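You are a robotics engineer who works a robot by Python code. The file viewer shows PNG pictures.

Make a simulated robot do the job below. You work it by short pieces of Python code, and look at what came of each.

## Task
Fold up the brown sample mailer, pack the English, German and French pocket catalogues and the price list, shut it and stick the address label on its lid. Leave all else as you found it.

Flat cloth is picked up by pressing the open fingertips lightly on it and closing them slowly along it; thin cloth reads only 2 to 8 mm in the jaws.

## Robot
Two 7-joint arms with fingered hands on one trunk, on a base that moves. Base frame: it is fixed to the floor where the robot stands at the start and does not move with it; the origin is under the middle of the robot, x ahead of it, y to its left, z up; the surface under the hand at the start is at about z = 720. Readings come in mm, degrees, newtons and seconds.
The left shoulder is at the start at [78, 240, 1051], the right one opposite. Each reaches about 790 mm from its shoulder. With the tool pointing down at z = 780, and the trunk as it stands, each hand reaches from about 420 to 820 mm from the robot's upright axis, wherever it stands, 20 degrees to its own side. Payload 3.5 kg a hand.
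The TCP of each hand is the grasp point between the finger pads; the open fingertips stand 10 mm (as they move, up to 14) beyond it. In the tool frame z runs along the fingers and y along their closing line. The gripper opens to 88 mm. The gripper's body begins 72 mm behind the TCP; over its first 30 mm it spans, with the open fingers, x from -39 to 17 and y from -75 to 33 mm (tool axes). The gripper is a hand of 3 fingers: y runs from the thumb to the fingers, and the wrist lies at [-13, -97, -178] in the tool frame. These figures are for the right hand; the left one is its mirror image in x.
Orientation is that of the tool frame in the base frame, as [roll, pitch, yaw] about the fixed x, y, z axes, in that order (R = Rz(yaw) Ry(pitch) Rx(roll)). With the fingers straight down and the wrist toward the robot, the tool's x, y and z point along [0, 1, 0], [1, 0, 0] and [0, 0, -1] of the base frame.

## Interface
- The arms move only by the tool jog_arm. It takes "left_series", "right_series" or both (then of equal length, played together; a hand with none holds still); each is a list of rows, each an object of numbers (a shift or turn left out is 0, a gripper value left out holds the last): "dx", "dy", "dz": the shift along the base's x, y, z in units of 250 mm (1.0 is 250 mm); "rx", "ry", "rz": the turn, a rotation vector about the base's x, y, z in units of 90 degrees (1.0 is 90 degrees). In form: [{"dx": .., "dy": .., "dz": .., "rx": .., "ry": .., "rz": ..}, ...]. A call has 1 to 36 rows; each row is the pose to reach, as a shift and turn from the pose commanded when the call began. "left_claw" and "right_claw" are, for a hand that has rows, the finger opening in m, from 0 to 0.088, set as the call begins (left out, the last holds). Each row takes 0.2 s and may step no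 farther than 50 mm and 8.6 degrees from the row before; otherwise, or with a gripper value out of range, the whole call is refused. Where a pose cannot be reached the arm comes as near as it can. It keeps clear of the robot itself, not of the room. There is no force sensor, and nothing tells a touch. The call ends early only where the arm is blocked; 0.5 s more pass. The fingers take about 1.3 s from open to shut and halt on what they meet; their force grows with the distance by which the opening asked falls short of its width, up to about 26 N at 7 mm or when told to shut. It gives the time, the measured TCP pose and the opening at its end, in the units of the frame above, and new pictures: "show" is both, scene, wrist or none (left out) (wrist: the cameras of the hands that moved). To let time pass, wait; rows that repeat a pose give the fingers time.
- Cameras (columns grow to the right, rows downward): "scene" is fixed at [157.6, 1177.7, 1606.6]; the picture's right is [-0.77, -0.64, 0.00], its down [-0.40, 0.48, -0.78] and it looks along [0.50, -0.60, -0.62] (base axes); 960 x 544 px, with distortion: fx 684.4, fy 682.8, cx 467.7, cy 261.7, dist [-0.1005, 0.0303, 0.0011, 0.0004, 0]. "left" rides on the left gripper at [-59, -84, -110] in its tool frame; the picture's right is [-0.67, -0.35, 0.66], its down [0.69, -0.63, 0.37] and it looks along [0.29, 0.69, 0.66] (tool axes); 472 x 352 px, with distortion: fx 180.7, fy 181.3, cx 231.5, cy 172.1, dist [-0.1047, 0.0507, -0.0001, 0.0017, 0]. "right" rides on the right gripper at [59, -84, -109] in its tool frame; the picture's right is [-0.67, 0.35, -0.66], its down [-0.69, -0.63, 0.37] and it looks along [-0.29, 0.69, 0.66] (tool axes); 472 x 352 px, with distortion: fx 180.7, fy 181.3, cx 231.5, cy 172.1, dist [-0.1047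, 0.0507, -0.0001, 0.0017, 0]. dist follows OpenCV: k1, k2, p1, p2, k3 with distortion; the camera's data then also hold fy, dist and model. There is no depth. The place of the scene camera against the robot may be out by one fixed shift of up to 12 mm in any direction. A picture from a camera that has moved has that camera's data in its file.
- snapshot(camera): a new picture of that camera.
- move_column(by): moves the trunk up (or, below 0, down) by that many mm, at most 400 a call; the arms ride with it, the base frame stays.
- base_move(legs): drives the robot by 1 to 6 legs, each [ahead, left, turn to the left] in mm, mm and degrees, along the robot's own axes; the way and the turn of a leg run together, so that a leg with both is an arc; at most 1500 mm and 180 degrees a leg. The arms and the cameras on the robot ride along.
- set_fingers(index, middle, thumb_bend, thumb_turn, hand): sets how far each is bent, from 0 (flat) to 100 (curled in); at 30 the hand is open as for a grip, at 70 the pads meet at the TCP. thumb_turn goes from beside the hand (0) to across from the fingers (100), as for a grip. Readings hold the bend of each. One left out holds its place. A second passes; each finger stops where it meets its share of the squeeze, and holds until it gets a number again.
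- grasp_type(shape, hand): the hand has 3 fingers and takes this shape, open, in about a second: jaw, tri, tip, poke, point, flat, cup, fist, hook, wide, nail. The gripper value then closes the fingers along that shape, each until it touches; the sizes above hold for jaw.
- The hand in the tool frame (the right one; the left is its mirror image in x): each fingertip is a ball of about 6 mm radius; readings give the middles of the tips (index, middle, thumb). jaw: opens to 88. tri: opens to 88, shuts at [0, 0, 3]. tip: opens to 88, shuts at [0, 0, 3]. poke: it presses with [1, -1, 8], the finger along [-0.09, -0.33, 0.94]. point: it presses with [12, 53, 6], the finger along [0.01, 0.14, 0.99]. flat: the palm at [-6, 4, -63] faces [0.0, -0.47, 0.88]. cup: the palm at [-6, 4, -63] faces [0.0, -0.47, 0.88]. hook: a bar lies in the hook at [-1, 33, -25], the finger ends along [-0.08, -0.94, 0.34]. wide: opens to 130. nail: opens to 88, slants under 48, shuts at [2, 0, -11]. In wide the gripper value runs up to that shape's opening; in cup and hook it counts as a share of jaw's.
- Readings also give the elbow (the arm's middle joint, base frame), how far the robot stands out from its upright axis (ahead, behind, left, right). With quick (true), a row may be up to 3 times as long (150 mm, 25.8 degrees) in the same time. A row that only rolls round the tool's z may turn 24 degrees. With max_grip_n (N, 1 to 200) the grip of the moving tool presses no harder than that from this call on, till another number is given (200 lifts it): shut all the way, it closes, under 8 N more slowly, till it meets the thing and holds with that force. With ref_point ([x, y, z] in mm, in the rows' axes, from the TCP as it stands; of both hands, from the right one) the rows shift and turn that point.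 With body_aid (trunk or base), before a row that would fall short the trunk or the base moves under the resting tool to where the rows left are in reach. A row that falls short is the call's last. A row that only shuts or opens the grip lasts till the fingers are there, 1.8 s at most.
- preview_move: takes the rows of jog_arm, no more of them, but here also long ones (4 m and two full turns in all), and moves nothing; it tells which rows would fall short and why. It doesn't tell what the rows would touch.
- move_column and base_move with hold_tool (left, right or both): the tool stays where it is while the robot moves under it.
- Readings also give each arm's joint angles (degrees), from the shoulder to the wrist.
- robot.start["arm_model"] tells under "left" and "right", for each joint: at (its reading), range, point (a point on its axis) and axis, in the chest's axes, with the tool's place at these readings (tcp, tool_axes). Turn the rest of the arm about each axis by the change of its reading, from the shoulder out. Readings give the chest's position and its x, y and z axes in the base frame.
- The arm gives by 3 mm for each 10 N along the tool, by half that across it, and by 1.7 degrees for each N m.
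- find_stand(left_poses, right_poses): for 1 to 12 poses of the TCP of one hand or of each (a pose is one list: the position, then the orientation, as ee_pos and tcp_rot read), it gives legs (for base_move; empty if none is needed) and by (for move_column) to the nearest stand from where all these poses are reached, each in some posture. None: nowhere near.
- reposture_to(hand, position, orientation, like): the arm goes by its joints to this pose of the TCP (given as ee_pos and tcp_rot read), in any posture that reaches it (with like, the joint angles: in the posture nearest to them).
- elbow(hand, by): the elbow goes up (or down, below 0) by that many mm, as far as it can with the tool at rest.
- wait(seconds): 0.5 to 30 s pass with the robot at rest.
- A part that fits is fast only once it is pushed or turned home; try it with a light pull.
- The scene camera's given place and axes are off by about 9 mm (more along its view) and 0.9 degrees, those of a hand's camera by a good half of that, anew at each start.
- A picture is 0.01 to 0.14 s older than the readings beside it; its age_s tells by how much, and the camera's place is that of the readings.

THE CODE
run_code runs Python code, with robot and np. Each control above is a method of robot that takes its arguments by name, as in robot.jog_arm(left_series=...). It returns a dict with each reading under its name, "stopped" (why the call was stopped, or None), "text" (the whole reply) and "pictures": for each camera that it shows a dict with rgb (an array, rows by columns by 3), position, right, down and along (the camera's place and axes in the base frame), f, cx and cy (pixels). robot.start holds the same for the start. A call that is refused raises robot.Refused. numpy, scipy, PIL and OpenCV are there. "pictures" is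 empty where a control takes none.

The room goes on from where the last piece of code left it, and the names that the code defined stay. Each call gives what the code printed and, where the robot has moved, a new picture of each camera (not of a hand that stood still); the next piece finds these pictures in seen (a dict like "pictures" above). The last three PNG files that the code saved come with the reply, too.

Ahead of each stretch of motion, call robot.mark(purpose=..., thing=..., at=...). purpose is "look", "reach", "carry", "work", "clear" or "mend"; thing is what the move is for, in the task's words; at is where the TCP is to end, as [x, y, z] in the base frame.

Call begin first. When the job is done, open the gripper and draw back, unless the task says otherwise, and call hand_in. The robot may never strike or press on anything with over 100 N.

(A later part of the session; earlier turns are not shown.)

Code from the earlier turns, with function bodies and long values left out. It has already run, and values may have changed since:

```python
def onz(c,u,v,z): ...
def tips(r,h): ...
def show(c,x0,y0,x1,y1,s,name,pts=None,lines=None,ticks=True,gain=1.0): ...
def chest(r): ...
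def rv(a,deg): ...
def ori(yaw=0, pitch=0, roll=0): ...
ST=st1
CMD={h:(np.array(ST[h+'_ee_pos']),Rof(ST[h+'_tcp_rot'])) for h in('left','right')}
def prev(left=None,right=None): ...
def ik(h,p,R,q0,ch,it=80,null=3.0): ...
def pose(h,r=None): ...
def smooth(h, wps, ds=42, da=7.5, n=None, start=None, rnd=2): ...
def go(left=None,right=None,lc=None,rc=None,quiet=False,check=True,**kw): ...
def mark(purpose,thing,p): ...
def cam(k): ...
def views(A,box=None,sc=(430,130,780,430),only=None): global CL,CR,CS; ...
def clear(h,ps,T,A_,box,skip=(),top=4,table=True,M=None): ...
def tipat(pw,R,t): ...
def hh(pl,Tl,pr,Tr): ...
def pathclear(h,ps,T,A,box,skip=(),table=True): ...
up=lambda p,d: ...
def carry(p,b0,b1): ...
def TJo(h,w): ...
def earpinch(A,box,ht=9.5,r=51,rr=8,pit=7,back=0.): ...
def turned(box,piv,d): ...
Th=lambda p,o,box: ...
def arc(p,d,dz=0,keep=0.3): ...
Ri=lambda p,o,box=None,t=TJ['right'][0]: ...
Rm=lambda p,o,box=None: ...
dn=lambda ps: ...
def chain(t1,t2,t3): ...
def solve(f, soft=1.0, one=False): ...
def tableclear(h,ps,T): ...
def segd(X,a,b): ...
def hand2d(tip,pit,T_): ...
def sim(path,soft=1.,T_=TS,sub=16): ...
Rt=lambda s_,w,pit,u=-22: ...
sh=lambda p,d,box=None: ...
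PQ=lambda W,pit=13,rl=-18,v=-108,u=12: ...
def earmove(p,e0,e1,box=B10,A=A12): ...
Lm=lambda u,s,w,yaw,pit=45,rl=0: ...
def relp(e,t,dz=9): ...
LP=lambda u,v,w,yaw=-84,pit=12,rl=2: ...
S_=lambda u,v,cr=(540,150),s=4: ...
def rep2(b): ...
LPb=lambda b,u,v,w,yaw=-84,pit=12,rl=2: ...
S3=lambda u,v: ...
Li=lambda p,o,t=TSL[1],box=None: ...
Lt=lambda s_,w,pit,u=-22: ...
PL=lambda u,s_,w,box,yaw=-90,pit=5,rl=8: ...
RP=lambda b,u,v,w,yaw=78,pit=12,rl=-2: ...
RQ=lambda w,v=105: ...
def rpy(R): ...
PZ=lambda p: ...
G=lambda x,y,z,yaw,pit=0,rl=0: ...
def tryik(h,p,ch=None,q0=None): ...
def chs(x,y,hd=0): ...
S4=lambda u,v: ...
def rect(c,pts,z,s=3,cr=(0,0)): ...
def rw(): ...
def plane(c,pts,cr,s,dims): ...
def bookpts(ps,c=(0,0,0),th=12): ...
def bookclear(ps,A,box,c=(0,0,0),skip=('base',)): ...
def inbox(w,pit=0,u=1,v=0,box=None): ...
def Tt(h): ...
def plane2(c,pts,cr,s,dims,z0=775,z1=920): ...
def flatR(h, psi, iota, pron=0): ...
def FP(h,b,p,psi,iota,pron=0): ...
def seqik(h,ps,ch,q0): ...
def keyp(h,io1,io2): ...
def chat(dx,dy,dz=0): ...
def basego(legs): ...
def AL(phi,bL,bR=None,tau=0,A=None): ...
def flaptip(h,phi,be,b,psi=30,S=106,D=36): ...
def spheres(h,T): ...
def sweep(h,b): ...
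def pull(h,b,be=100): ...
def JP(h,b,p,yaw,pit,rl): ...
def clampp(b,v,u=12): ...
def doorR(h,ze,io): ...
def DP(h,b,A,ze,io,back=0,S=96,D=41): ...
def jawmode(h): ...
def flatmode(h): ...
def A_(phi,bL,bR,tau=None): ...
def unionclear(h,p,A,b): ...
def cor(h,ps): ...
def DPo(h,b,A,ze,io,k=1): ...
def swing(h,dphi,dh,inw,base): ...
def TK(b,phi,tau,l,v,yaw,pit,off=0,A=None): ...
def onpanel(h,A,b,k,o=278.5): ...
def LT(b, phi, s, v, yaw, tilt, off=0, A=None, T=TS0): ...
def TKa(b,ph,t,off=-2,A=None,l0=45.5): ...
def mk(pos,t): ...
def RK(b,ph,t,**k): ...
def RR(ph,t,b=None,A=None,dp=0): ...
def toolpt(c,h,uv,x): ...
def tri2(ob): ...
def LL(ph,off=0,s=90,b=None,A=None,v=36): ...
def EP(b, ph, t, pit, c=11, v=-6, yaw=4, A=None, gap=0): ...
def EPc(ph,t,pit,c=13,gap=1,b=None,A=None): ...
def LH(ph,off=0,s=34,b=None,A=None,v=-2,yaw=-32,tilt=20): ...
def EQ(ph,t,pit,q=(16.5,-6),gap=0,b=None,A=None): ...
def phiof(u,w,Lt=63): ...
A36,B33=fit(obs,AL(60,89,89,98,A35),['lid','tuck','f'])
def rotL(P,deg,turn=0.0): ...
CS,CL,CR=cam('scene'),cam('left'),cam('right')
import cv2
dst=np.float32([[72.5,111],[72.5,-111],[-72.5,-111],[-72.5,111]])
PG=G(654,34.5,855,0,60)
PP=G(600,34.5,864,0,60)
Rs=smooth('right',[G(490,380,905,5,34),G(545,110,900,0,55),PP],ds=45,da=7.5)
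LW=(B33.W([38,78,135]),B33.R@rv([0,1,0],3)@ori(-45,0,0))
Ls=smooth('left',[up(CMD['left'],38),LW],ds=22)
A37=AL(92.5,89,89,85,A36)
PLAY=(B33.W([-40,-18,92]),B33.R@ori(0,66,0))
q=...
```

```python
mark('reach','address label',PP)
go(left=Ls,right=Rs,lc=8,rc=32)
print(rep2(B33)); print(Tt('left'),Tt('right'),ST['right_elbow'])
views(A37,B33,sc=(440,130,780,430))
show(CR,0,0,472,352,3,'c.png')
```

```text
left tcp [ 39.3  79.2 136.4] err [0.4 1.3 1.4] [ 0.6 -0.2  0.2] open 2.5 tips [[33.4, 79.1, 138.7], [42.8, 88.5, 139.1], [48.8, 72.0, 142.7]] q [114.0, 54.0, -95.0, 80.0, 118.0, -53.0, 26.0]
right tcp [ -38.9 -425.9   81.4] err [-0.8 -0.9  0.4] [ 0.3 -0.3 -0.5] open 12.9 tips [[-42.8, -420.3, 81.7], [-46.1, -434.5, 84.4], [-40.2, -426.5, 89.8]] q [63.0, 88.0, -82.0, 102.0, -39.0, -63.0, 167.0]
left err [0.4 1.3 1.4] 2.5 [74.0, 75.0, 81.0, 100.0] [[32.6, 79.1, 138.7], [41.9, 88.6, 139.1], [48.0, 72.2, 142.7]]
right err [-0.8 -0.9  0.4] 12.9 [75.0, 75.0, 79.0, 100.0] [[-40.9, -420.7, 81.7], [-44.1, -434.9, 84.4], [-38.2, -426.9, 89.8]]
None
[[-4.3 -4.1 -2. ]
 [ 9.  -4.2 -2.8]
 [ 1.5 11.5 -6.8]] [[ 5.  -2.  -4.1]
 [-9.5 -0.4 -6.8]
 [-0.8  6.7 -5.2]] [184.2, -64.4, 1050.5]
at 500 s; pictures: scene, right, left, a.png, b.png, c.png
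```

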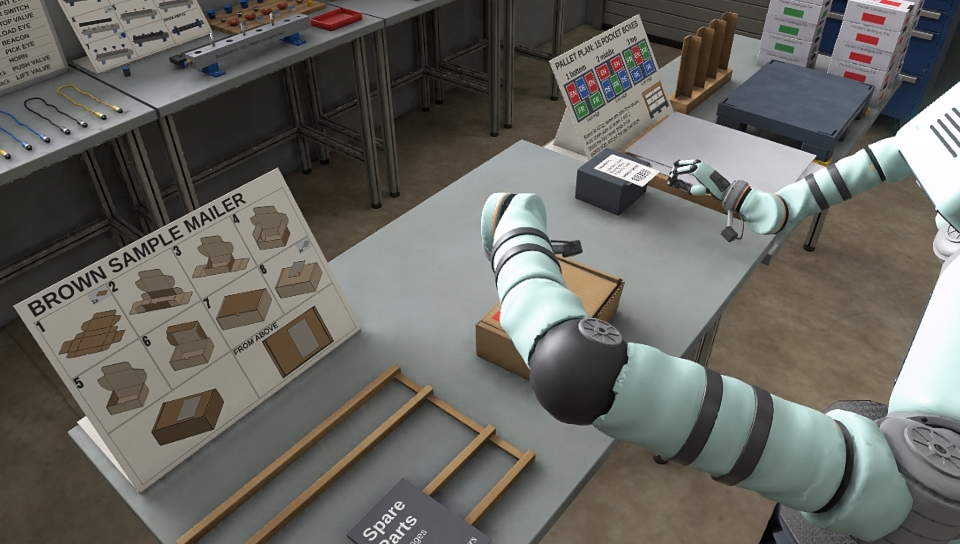

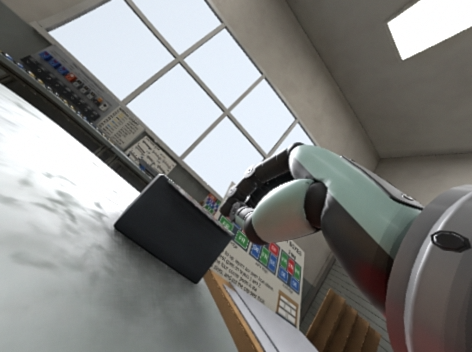

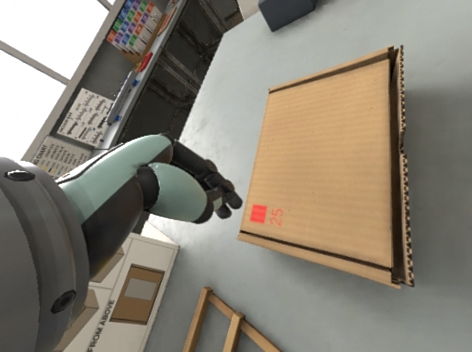

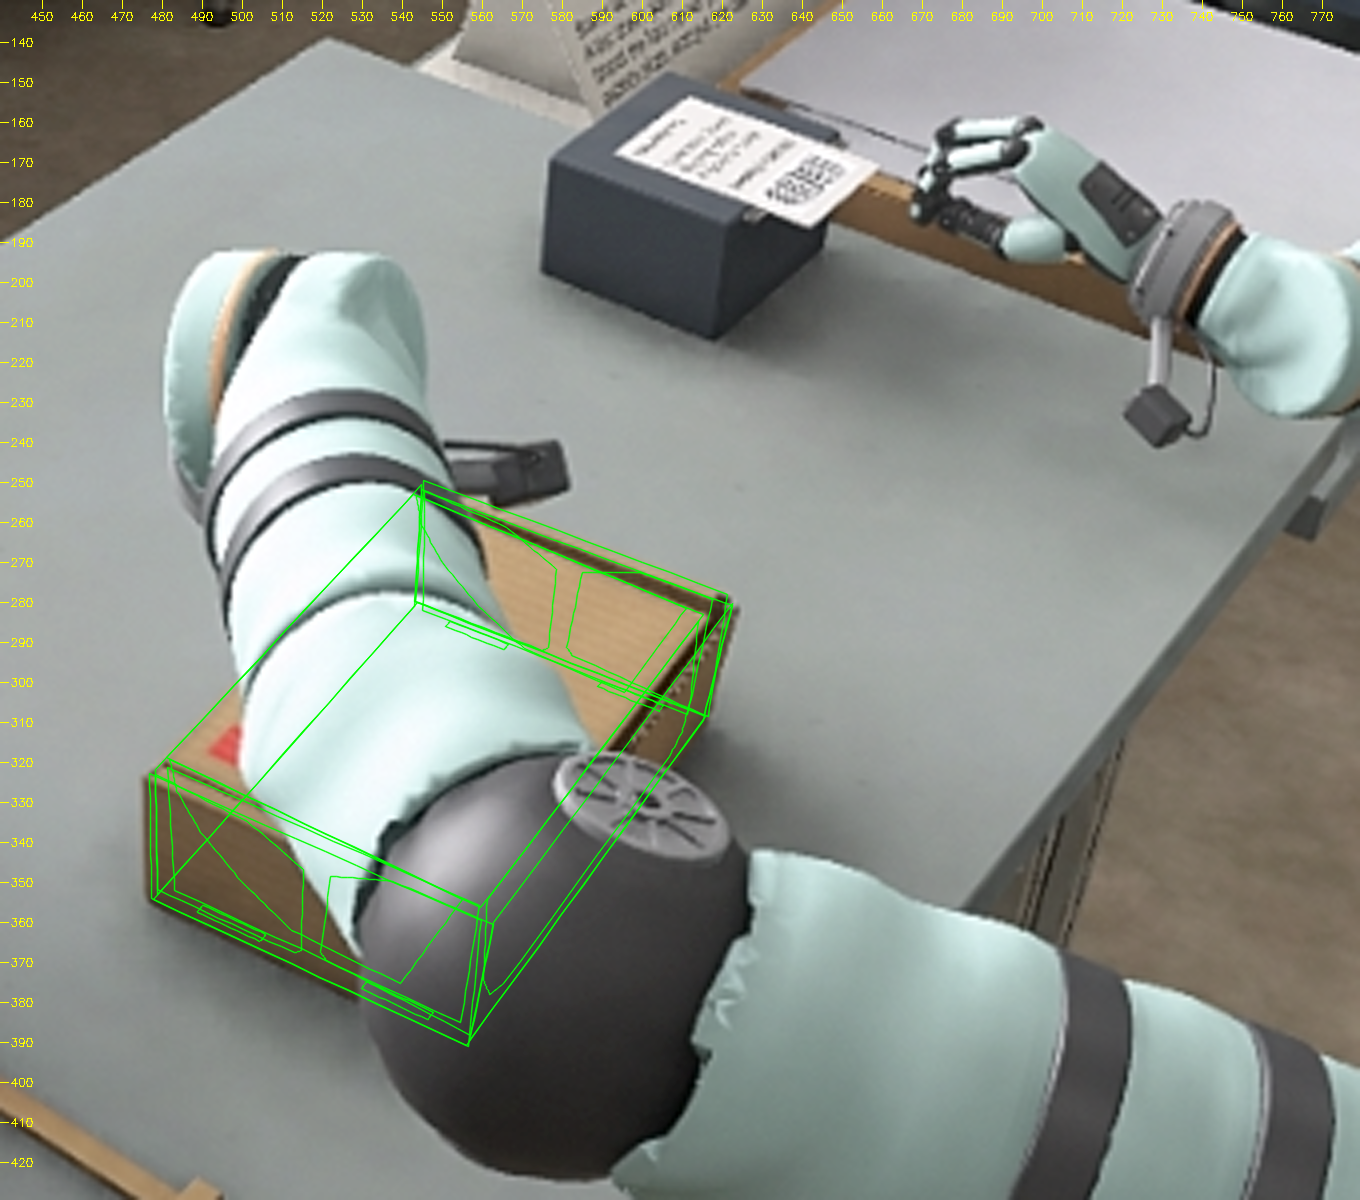

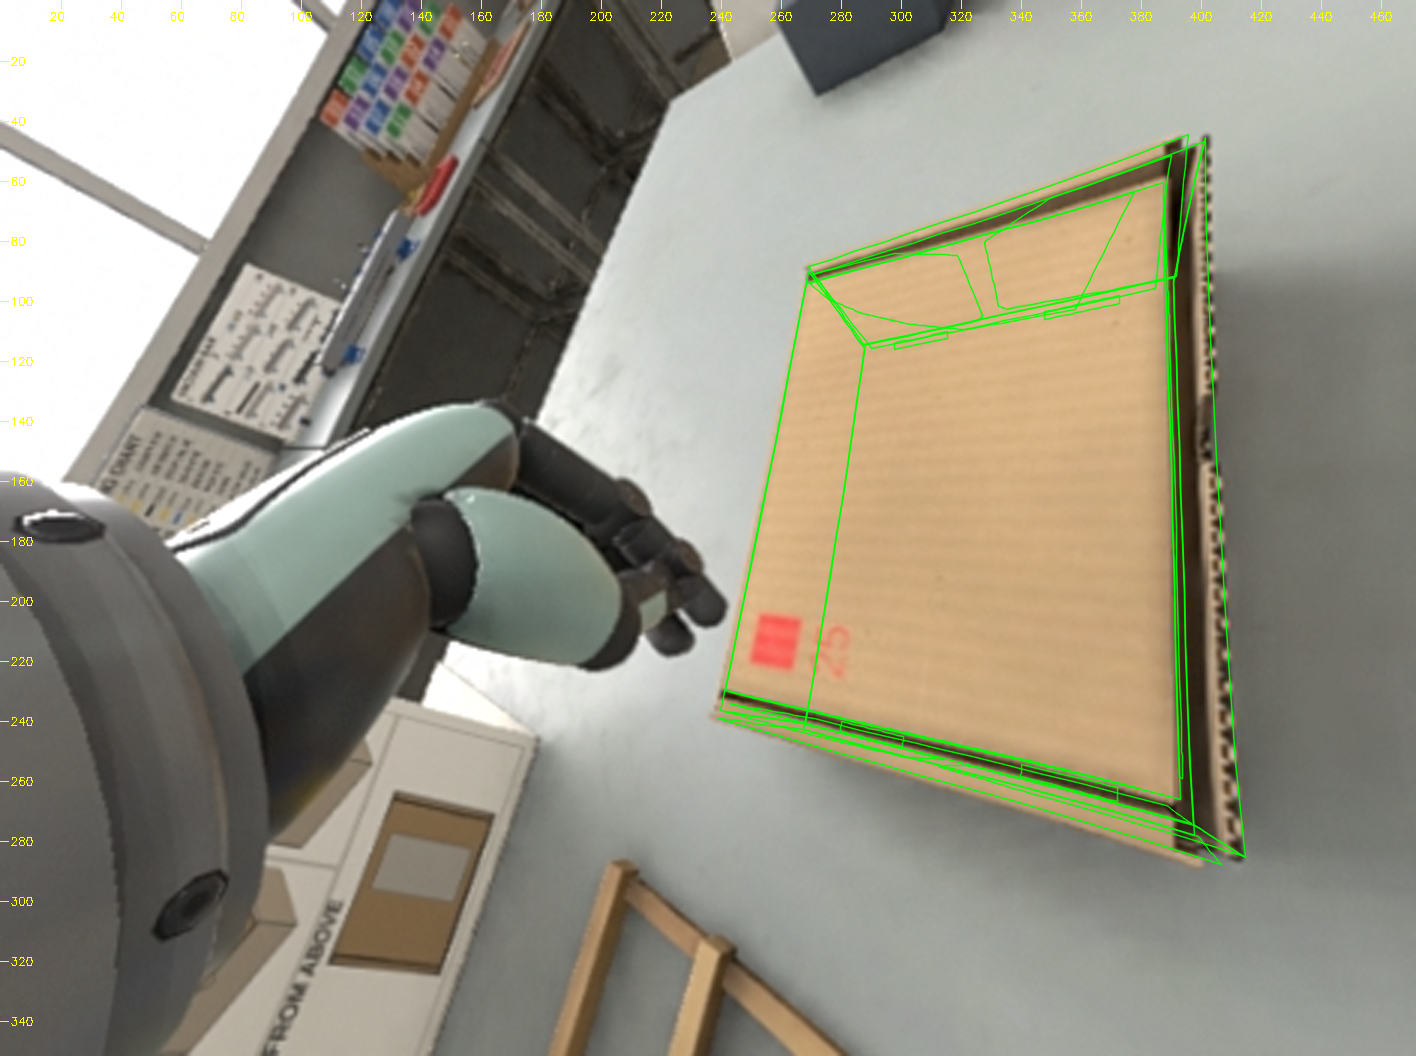

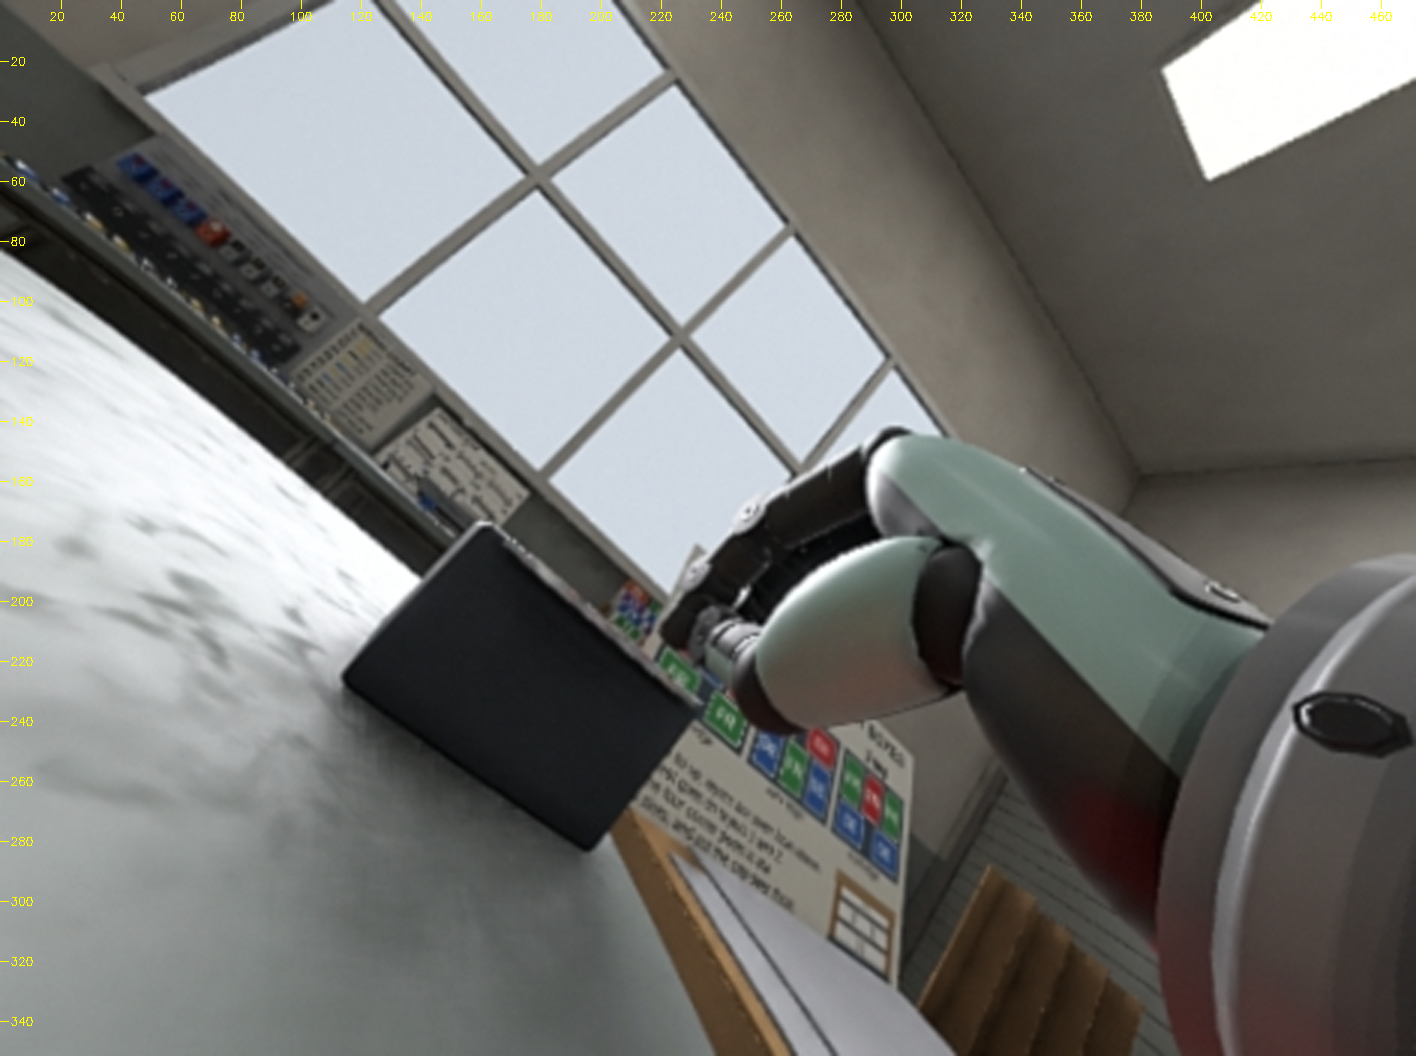

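```python
mark('mend','address label',CMD['right'])
go(left=[CMD['left']],right=[CMD['right']],lc=76,rc=76)
print(rep2(B33)); print(Tt('left'),Tt('right'))
```

```text
left tcp [ 38.5  78.1 135.2] err [-0.3  0.2  0.2] [ 0.6 -0.2  0.2] open 76.2 tips [[65.7, 43.2, 129.8], [76.3, 52.5, 130.5], [6.9, 110.1, 134.8]] q [114.0, 54.0, -95.0, 80.0, 118.0, -53.0, 26.0]
right tcp [ -38.8 -425.9   81.1] err [-0.7 -0.9  0.1] [ 0.3 -0.3 -0.4] open 75.4 tips [[-13.9, -423.5, 117.5], [-15.5, -437.9, 117.3], [-58.8, -423.0, 40.7]] q [63.0, 88.0, -82.0, 102.0, -39.0, -63.0, 167.0]
left err [-0.3  0.2  0.2] 76.2 [35.0, 36.0, 36.0, 98.0] [[65.1, 43.5, 129.8], [75.6, 52.8, 130.5], [5.9, 110.1, 134.8]]
right err [-0.7 -0.9  0.1] 75.4 [35.0, 36.0, 36.0, 98.0] [[-12.0, -423.7, 117.5], [-13.5, -438.1, 117.3], [-56.8, -423.4, 40.7]]
None
[[ -5.2  44.1   3.7]
 [  8.8  44.9   2.6]
 [  0.2 -45.    2.3]] [[  5.6  43.7   3.2]
 [ -8.9  43.7   3.4]
 [  0.2 -45.1   2.5]]
at 503 s; pictures: scene, right, left
```

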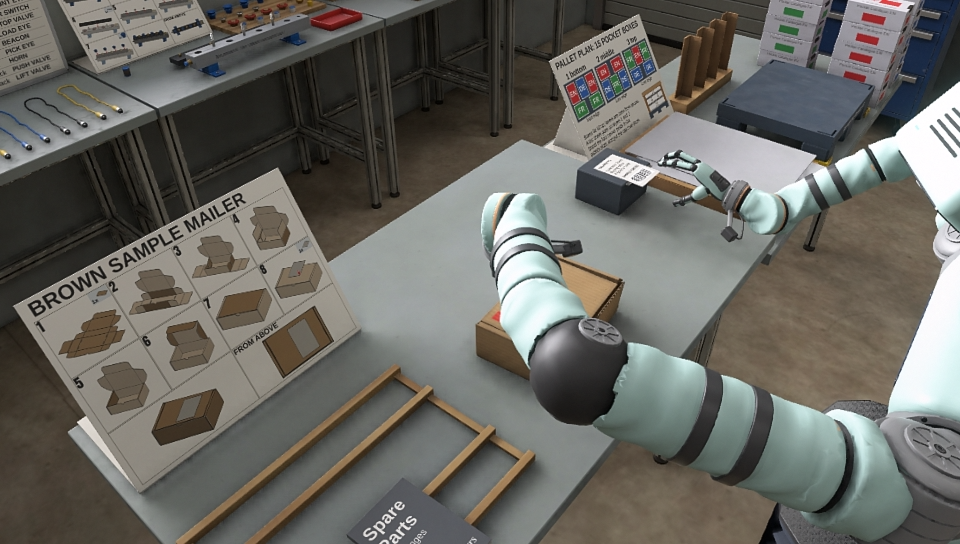

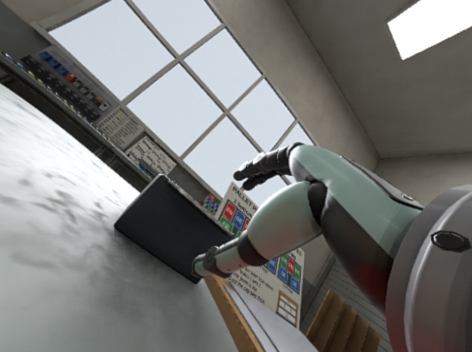

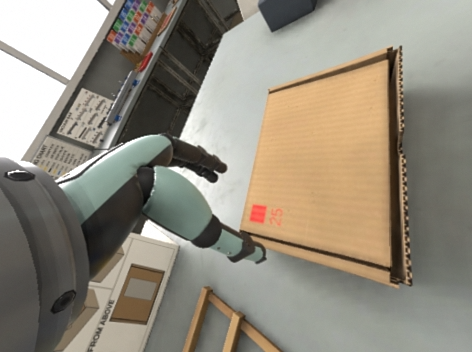

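```python
CS,CR=cam('scene'),cam('right')
show(CR,140,160,250,270,10,'a.png',gain=1.3)
print(CR['position'].round(1))
def proj1(c,X):
    X=np.array(X,float)-c['position']; x,y=X@c['right']/(X@c['along']),X@c['down']/(X@c['along'])
    k=c.get('dist',[0]*5); r2=x*x+y*y; f=1+k[0]*r2+k[1]*r2*r2
    return np.array([c['cx']+c['f']*x*f,c['cy']+c.get('fy',c['f'])*y*f]).round(1)
for n,X in dict(NL=(640,71,855),NR=(641,-6,855),PTL=(674,92,852.5),PTR=(674,-25,852.5),PBL=(674,92,783),PBR=(674,-25,783)).items(): print(n,proj1(CR,X))
```

```text
[465.9  96.  851.5]
NL [179.  187.9]
NR [233.4 235.2]
PTL [159.2 174.3]
PTR [231.7 237.2]
PBL [110.4 225. ]
PBR [195.1 284. ]
at 503 s; pictures: a.png
```

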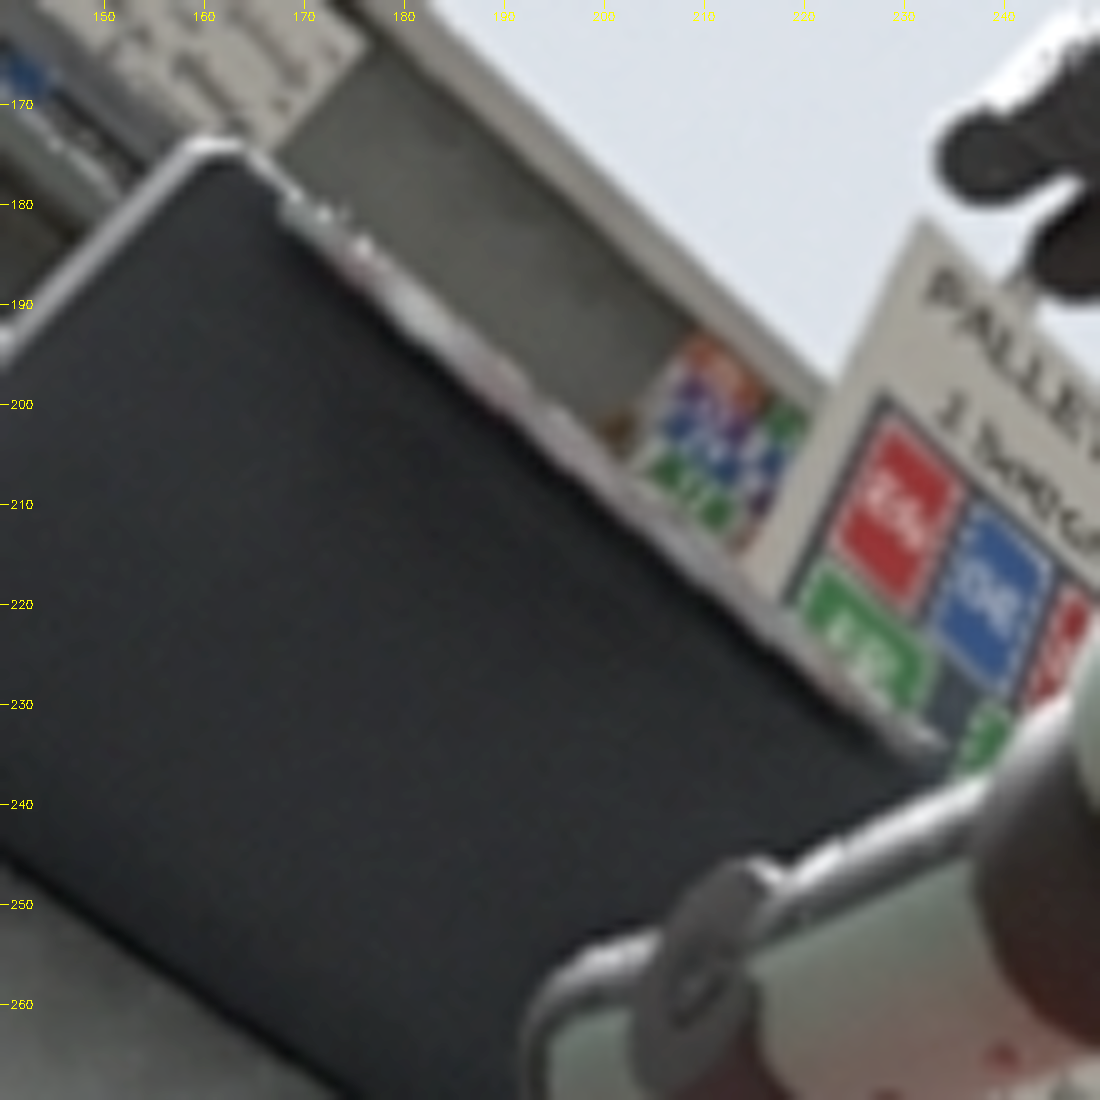

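```python
PG=G(652,34.2,856.6,0,60)
mark('reach','address label',PG)
go(right=smooth('right',[PG],ds=20),rc=22,quiet=True)
print(tips(ST,'right'))
go(right=[PG],rc=0,max_grip_n=8)
print(tips(ST,'right'),Tt('right'))
CS,CR=cam('scene'),cam('right')
show(CS,565,125,715,225,8,'a.png'); show(CR,140,120,320,300,6,'b.png',gain=1.3)
```

```text
[[664.05892066  39.33485401 872.49468603]
 [662.97248615  25.74716888 871.49245218]
 [644.09343694  34.54553094 839.74484871]]
right tcp [  13.5 -429.7   72.9] err [-0.   1.5 -0.7] [ 0.2 -0.4 -0.4] open 1.9 tips [[19.3, -425.2, 75.8], [17.8, -439.7, 77.6], [11.8, -430.5, 66.2]] q [63.0, 79.0, -78.0, 88.0, -43.0, -55.0, 166.0]
[[657.05064231  40.85330373 858.82133805]
 [657.17972118  26.24576897 860.59426412]
 [650.18524473  34.73456322 849.21939395]] [[ 5.2  5.1  3.1]
 [-9.4  6.8  2.4]
 [-1.  -6.6  1.9]]
at 505 s; pictures: scene, right, a.png, b.png
```

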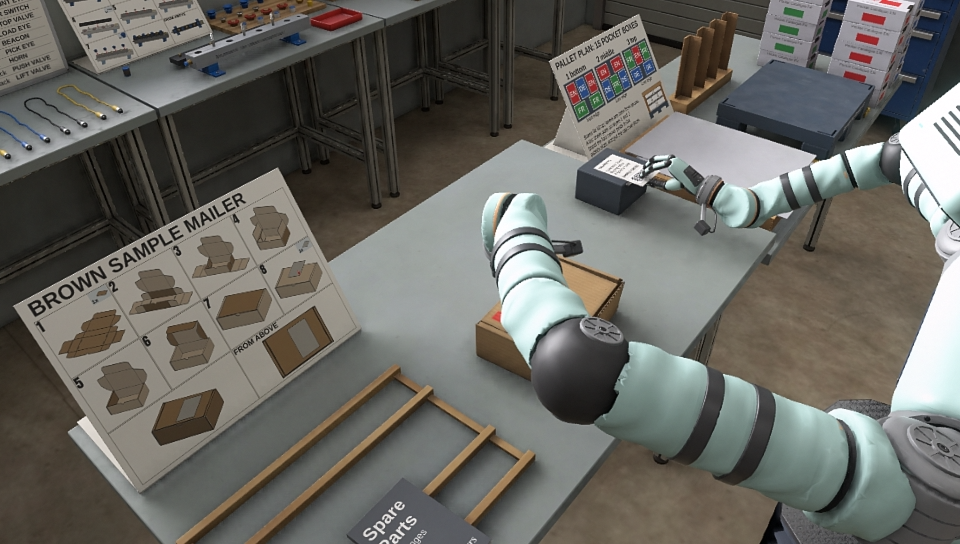

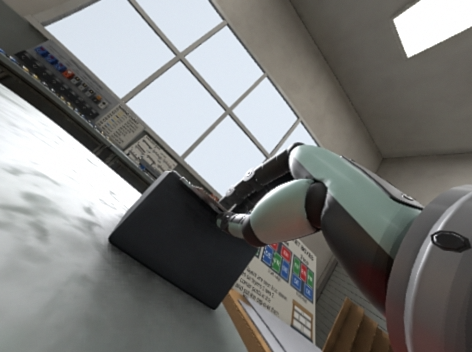

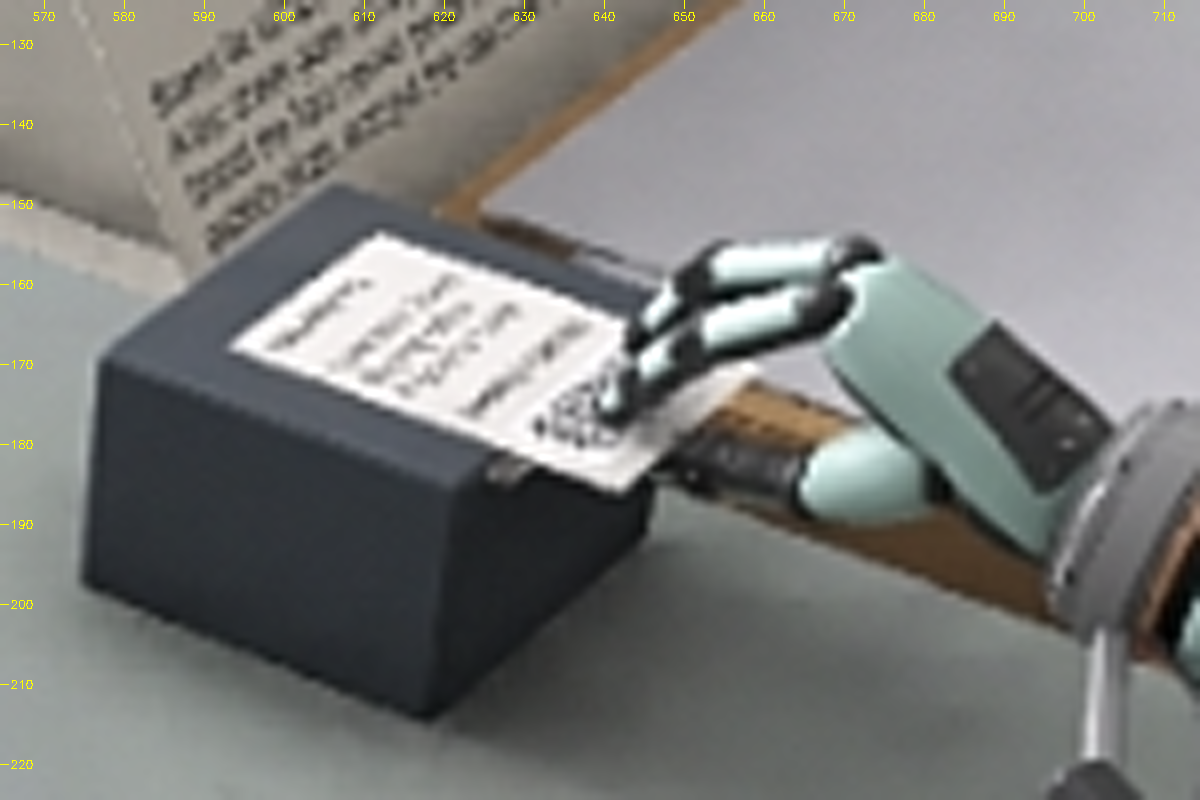

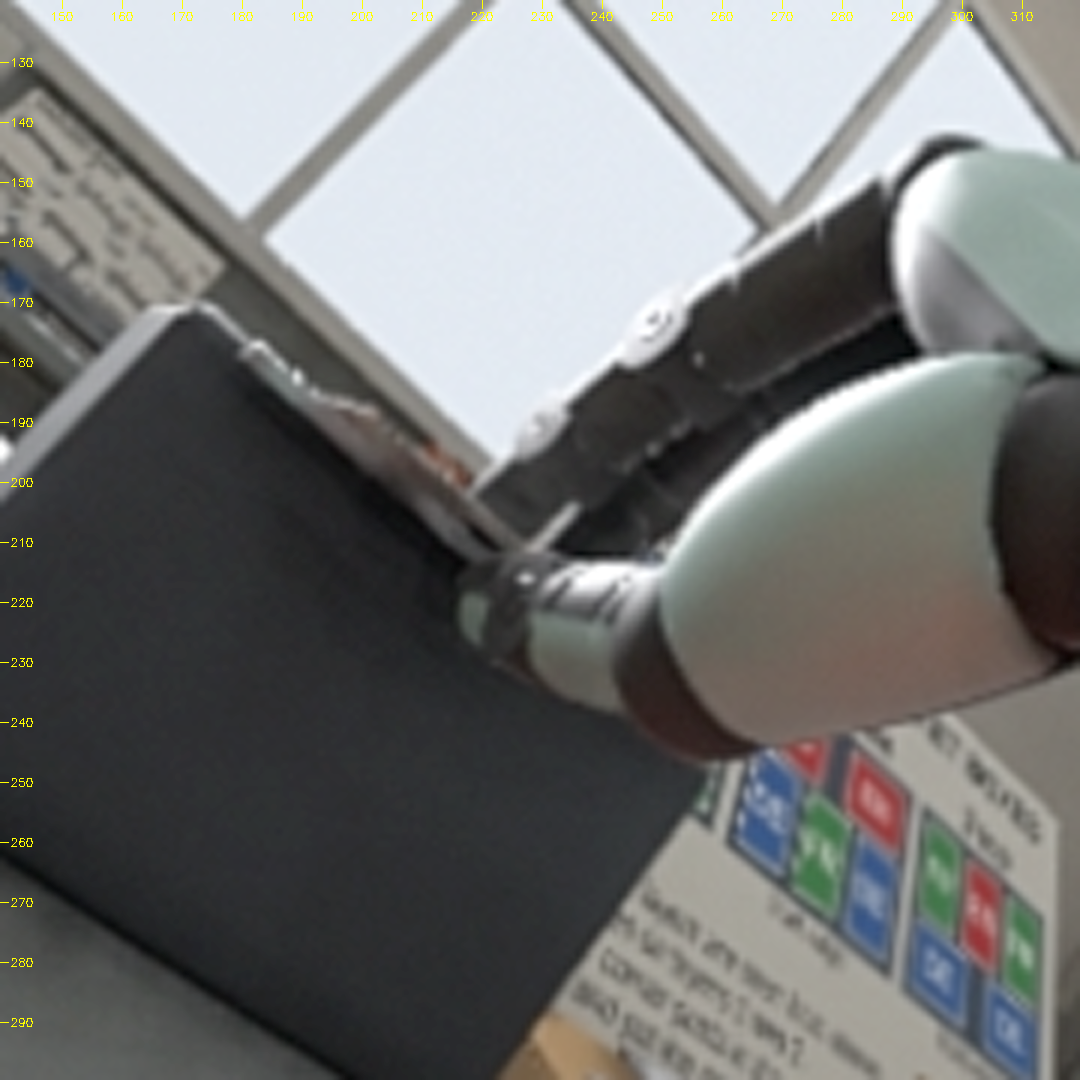

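```python
P1=G(612,40,925,0,64)
Rs=smooth('right',[G(646,34.2,872,0,61),P1],ds=14)
mark('carry','address label',P1)
go(right=Rs)
print(tips(ST,'right'),Tt('right'))
CS,CR=cam('scene'),cam('right')
show(CS,565,110,735,225,7,'a.png'); show(CR,100,100,320,320,5,'b.png',gain=1.3)
```

```text
right tcp [ -24.7 -420.2  141.9] err [ 0.9  0.7 -0.1] [ 0.  -0.6 -0.2] open 0.5 tips [[-19.9, -415.9, 142.9], [-21.8, -429.1, 145.4], [-25.6, -419.9, 136.6]] q [61.0, 90.0, -73.0, 104.0, -37.0, -60.0, 162.0]
[[617.04618822  45.58348835 925.88900192]
 [616.63584399  32.28050095 928.36329855]
 [611.83459394  40.91261692 919.60232989]] [[ 4.8  2.7  3.4]
 [-8.5  4.8  2. ]
 [ 0.1 -5.2  1.4]]
at 507 s; pictures: scene, right, a.png, b.png
```

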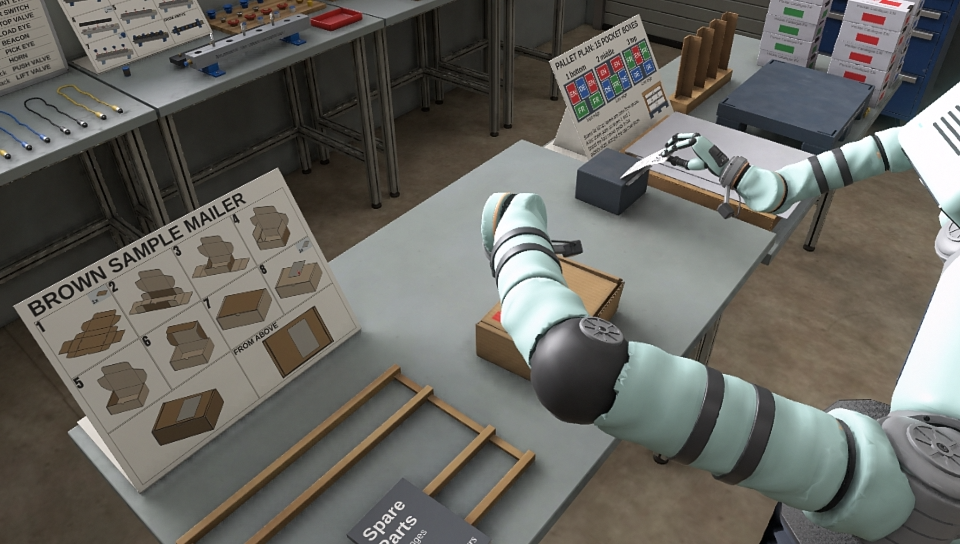

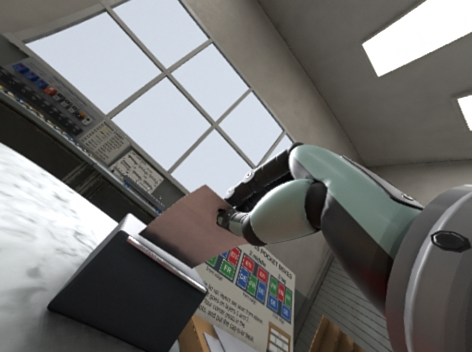

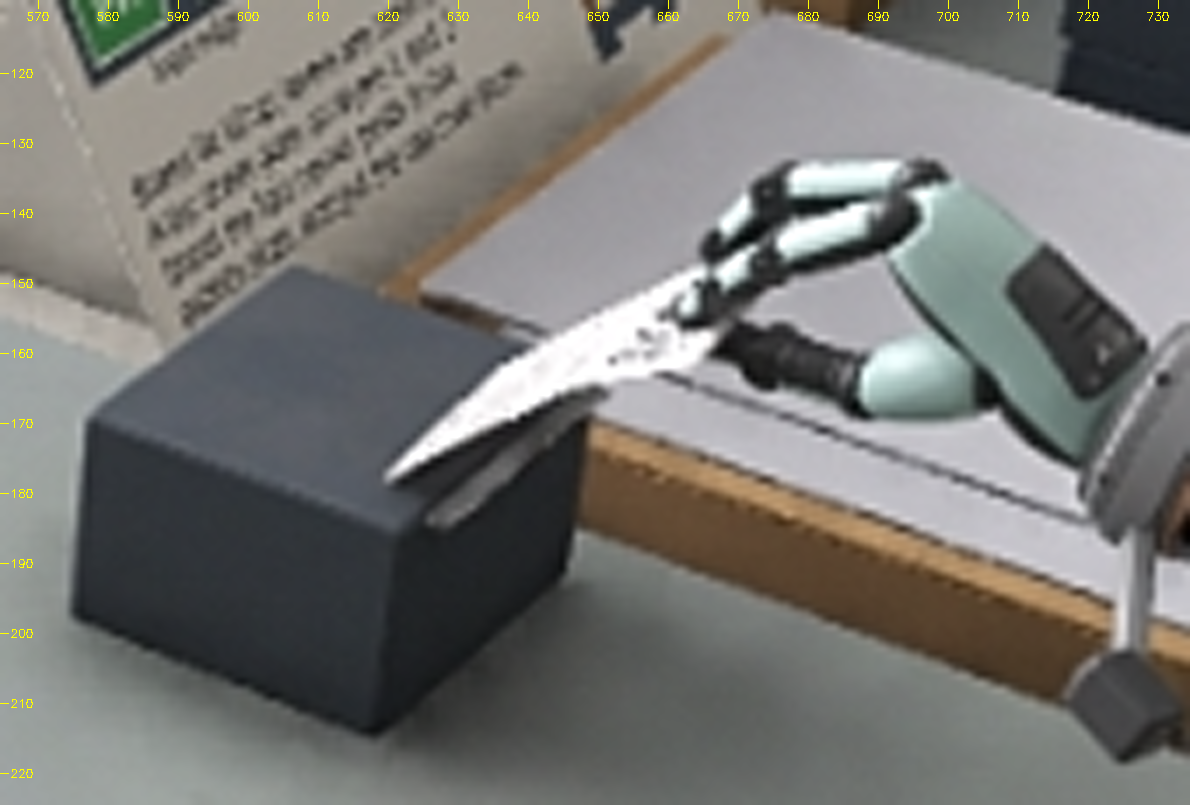

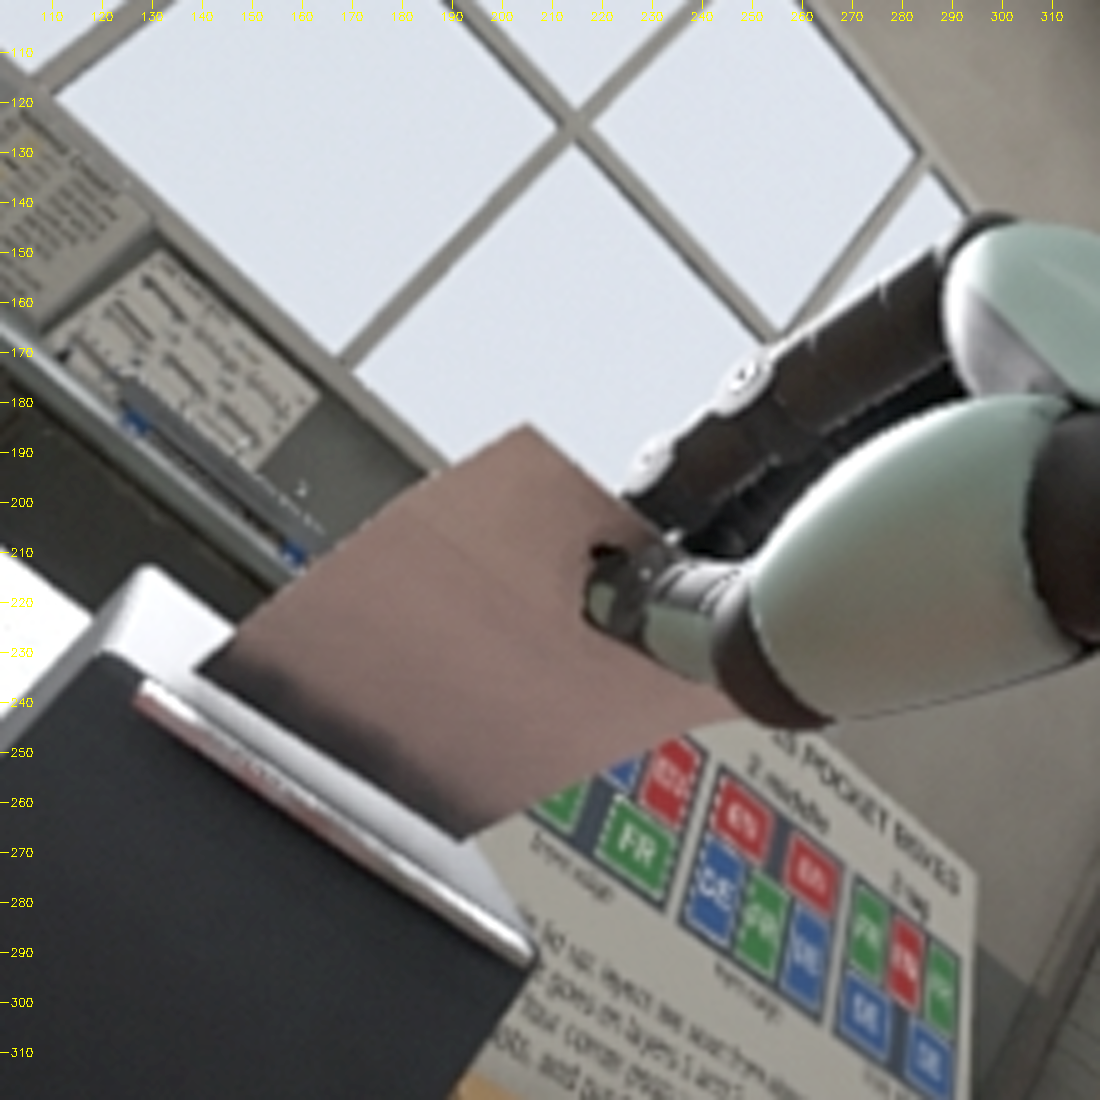

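```python
p,R=pose('right')
FL=tri2([(CR,(139,233.5)),(CS,(619.7,178.6))]); FR=tri2([(CR,(191.5,268)),(CS,(635.8,162))]); NL=tri2([(CR,(205,184.5)),(CS,(666,161))])
for n,X in(('FL',FL),('FR',FR),('NL',NL)): print(n,X.round(1),(R.T@(X-p)).round(1))
print(np.linalg.norm(FL-FR),np.linalg.norm(FL-NL))
print(onz(CR,139,233.5,853).round(1),onz(CR,191.5,268,853).round(1))
print(ST['right_joint angles'],ST['right_elbow'])
```

```text
FL [689.5  73.6 858.4] [ 33.  -27.3  97.7]
FR [693.9  -0.8 861. ] [-41.5 -22.8 100.7]
NL [599.7  73.5 928.9] [ 32.7  -2.1 -13.6]
74.63456003341555 114.11002596386008
[726.3  67.  853. ] [744.8 -27.1 853. ]
[61.3, 90.4, -73.1, 104.1, -37.3, -59.7, 161.8] [177.4, -67.1, 1058.3]
at 507 s; pictures: none, as the robot has not moved
```

```python
FEt=np.array([-4.3,-25,99.])
Rh=B33.R@ori(-1.5,66,0)
PH=tipat(B33.W([56,-20,72+13]),Rh,FEt); print(PH[0].round(1),B33.L(PH[0]).round(1))
Rs=smooth('right',[G(590,110,962,1,66),G(568,370,962,4,66),PH],ds=40)
LW2=(B33.W([48,62,122]),B33.R@ori(-60,0,0))
Ls=smooth('left',[LW2],n=len(Rs))
print(len(Rs),prev(left=Ls,right=Rs))
print(min(hh(l,TJo('left',30),r,TJo('right',0)) for l,r in zip(Ls,Rs)),[B33.L(r[0]+r[1]@FEt).round(0).tolist() for r in Rs[-6:]])
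mark('carry','address label',PH)
go(left=Ls,right=Rs,lc=14,max_grip_n=6)
print(Tt('right'),Tt('left'),ST['right_elbow'])
views(A37,B33,sc=(470,170,740,430))
show(CL,0,0,472,352,3,'b.png');show(CR,0,0,472,352,3,'c.png')
```

```text
[566.9 445.  931.1] [-24.1 -13.6 148.1]
12 every row is in reach
left fingertips at the last pose, as now bent (base frame): [[651.0, 491.0, 901.0], [662.0, 499.0, 902.0], [603.0, 565.0, 903.0]]
right fingertips at the last pose, as now bent (base frame): [[570.0, 452.0, 934.0], [571.0, 438.0, 935.0], [566.0, 447.0, 927.0]]
(74.5, 'idx3', 'idx7') [[46.0, -188.0, 116.0], [47.0, -149.0, 116.0], [49.0, -111.0, 114.0], [51.0, -74.0, 106.0], [54.0, -38.0, 92.0], [56.0, -20.0, 85.0]]
left tcp [ 47.3  63.7 121.8] err [-1.4  1.8 -0.2] [ 0.3 -0.2 -0.2] open 13.4 tips [[49.6, 50.4, 118.5], [60.8, 57.0, 118.6], [40.3, 75.9, 118.3]] q [107.0, 50.0, -86.0, 72.0, 124.0, -56.0, 2.0]
right tcp [-24.2  -9.5 148.8] err [-0.3  3.9  0.7] [-0.  -0.5 -0.1] open 0.3 tips [[-20.7, -4.8, 149.2], [-19.6, -19.1, 151.7], [-24.7, -9.9, 142.8]] q [75.0, 35.0, -74.0, 111.0, -6.0, -104.0, 125.0]
[[ 4.8  1.7  2.9]
 [-9.5  4.6  3.3]
 [-0.4 -5.7  1.9]] [[ -4.6  12.7   3.2]
 [  8.4  12.5   3.2]
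 [ -0.1 -14.1   3.5]] [334.6, 131.4, 936.6]
at 511 s; pictures: scene, right, left, a.png, b.png, c.png
```

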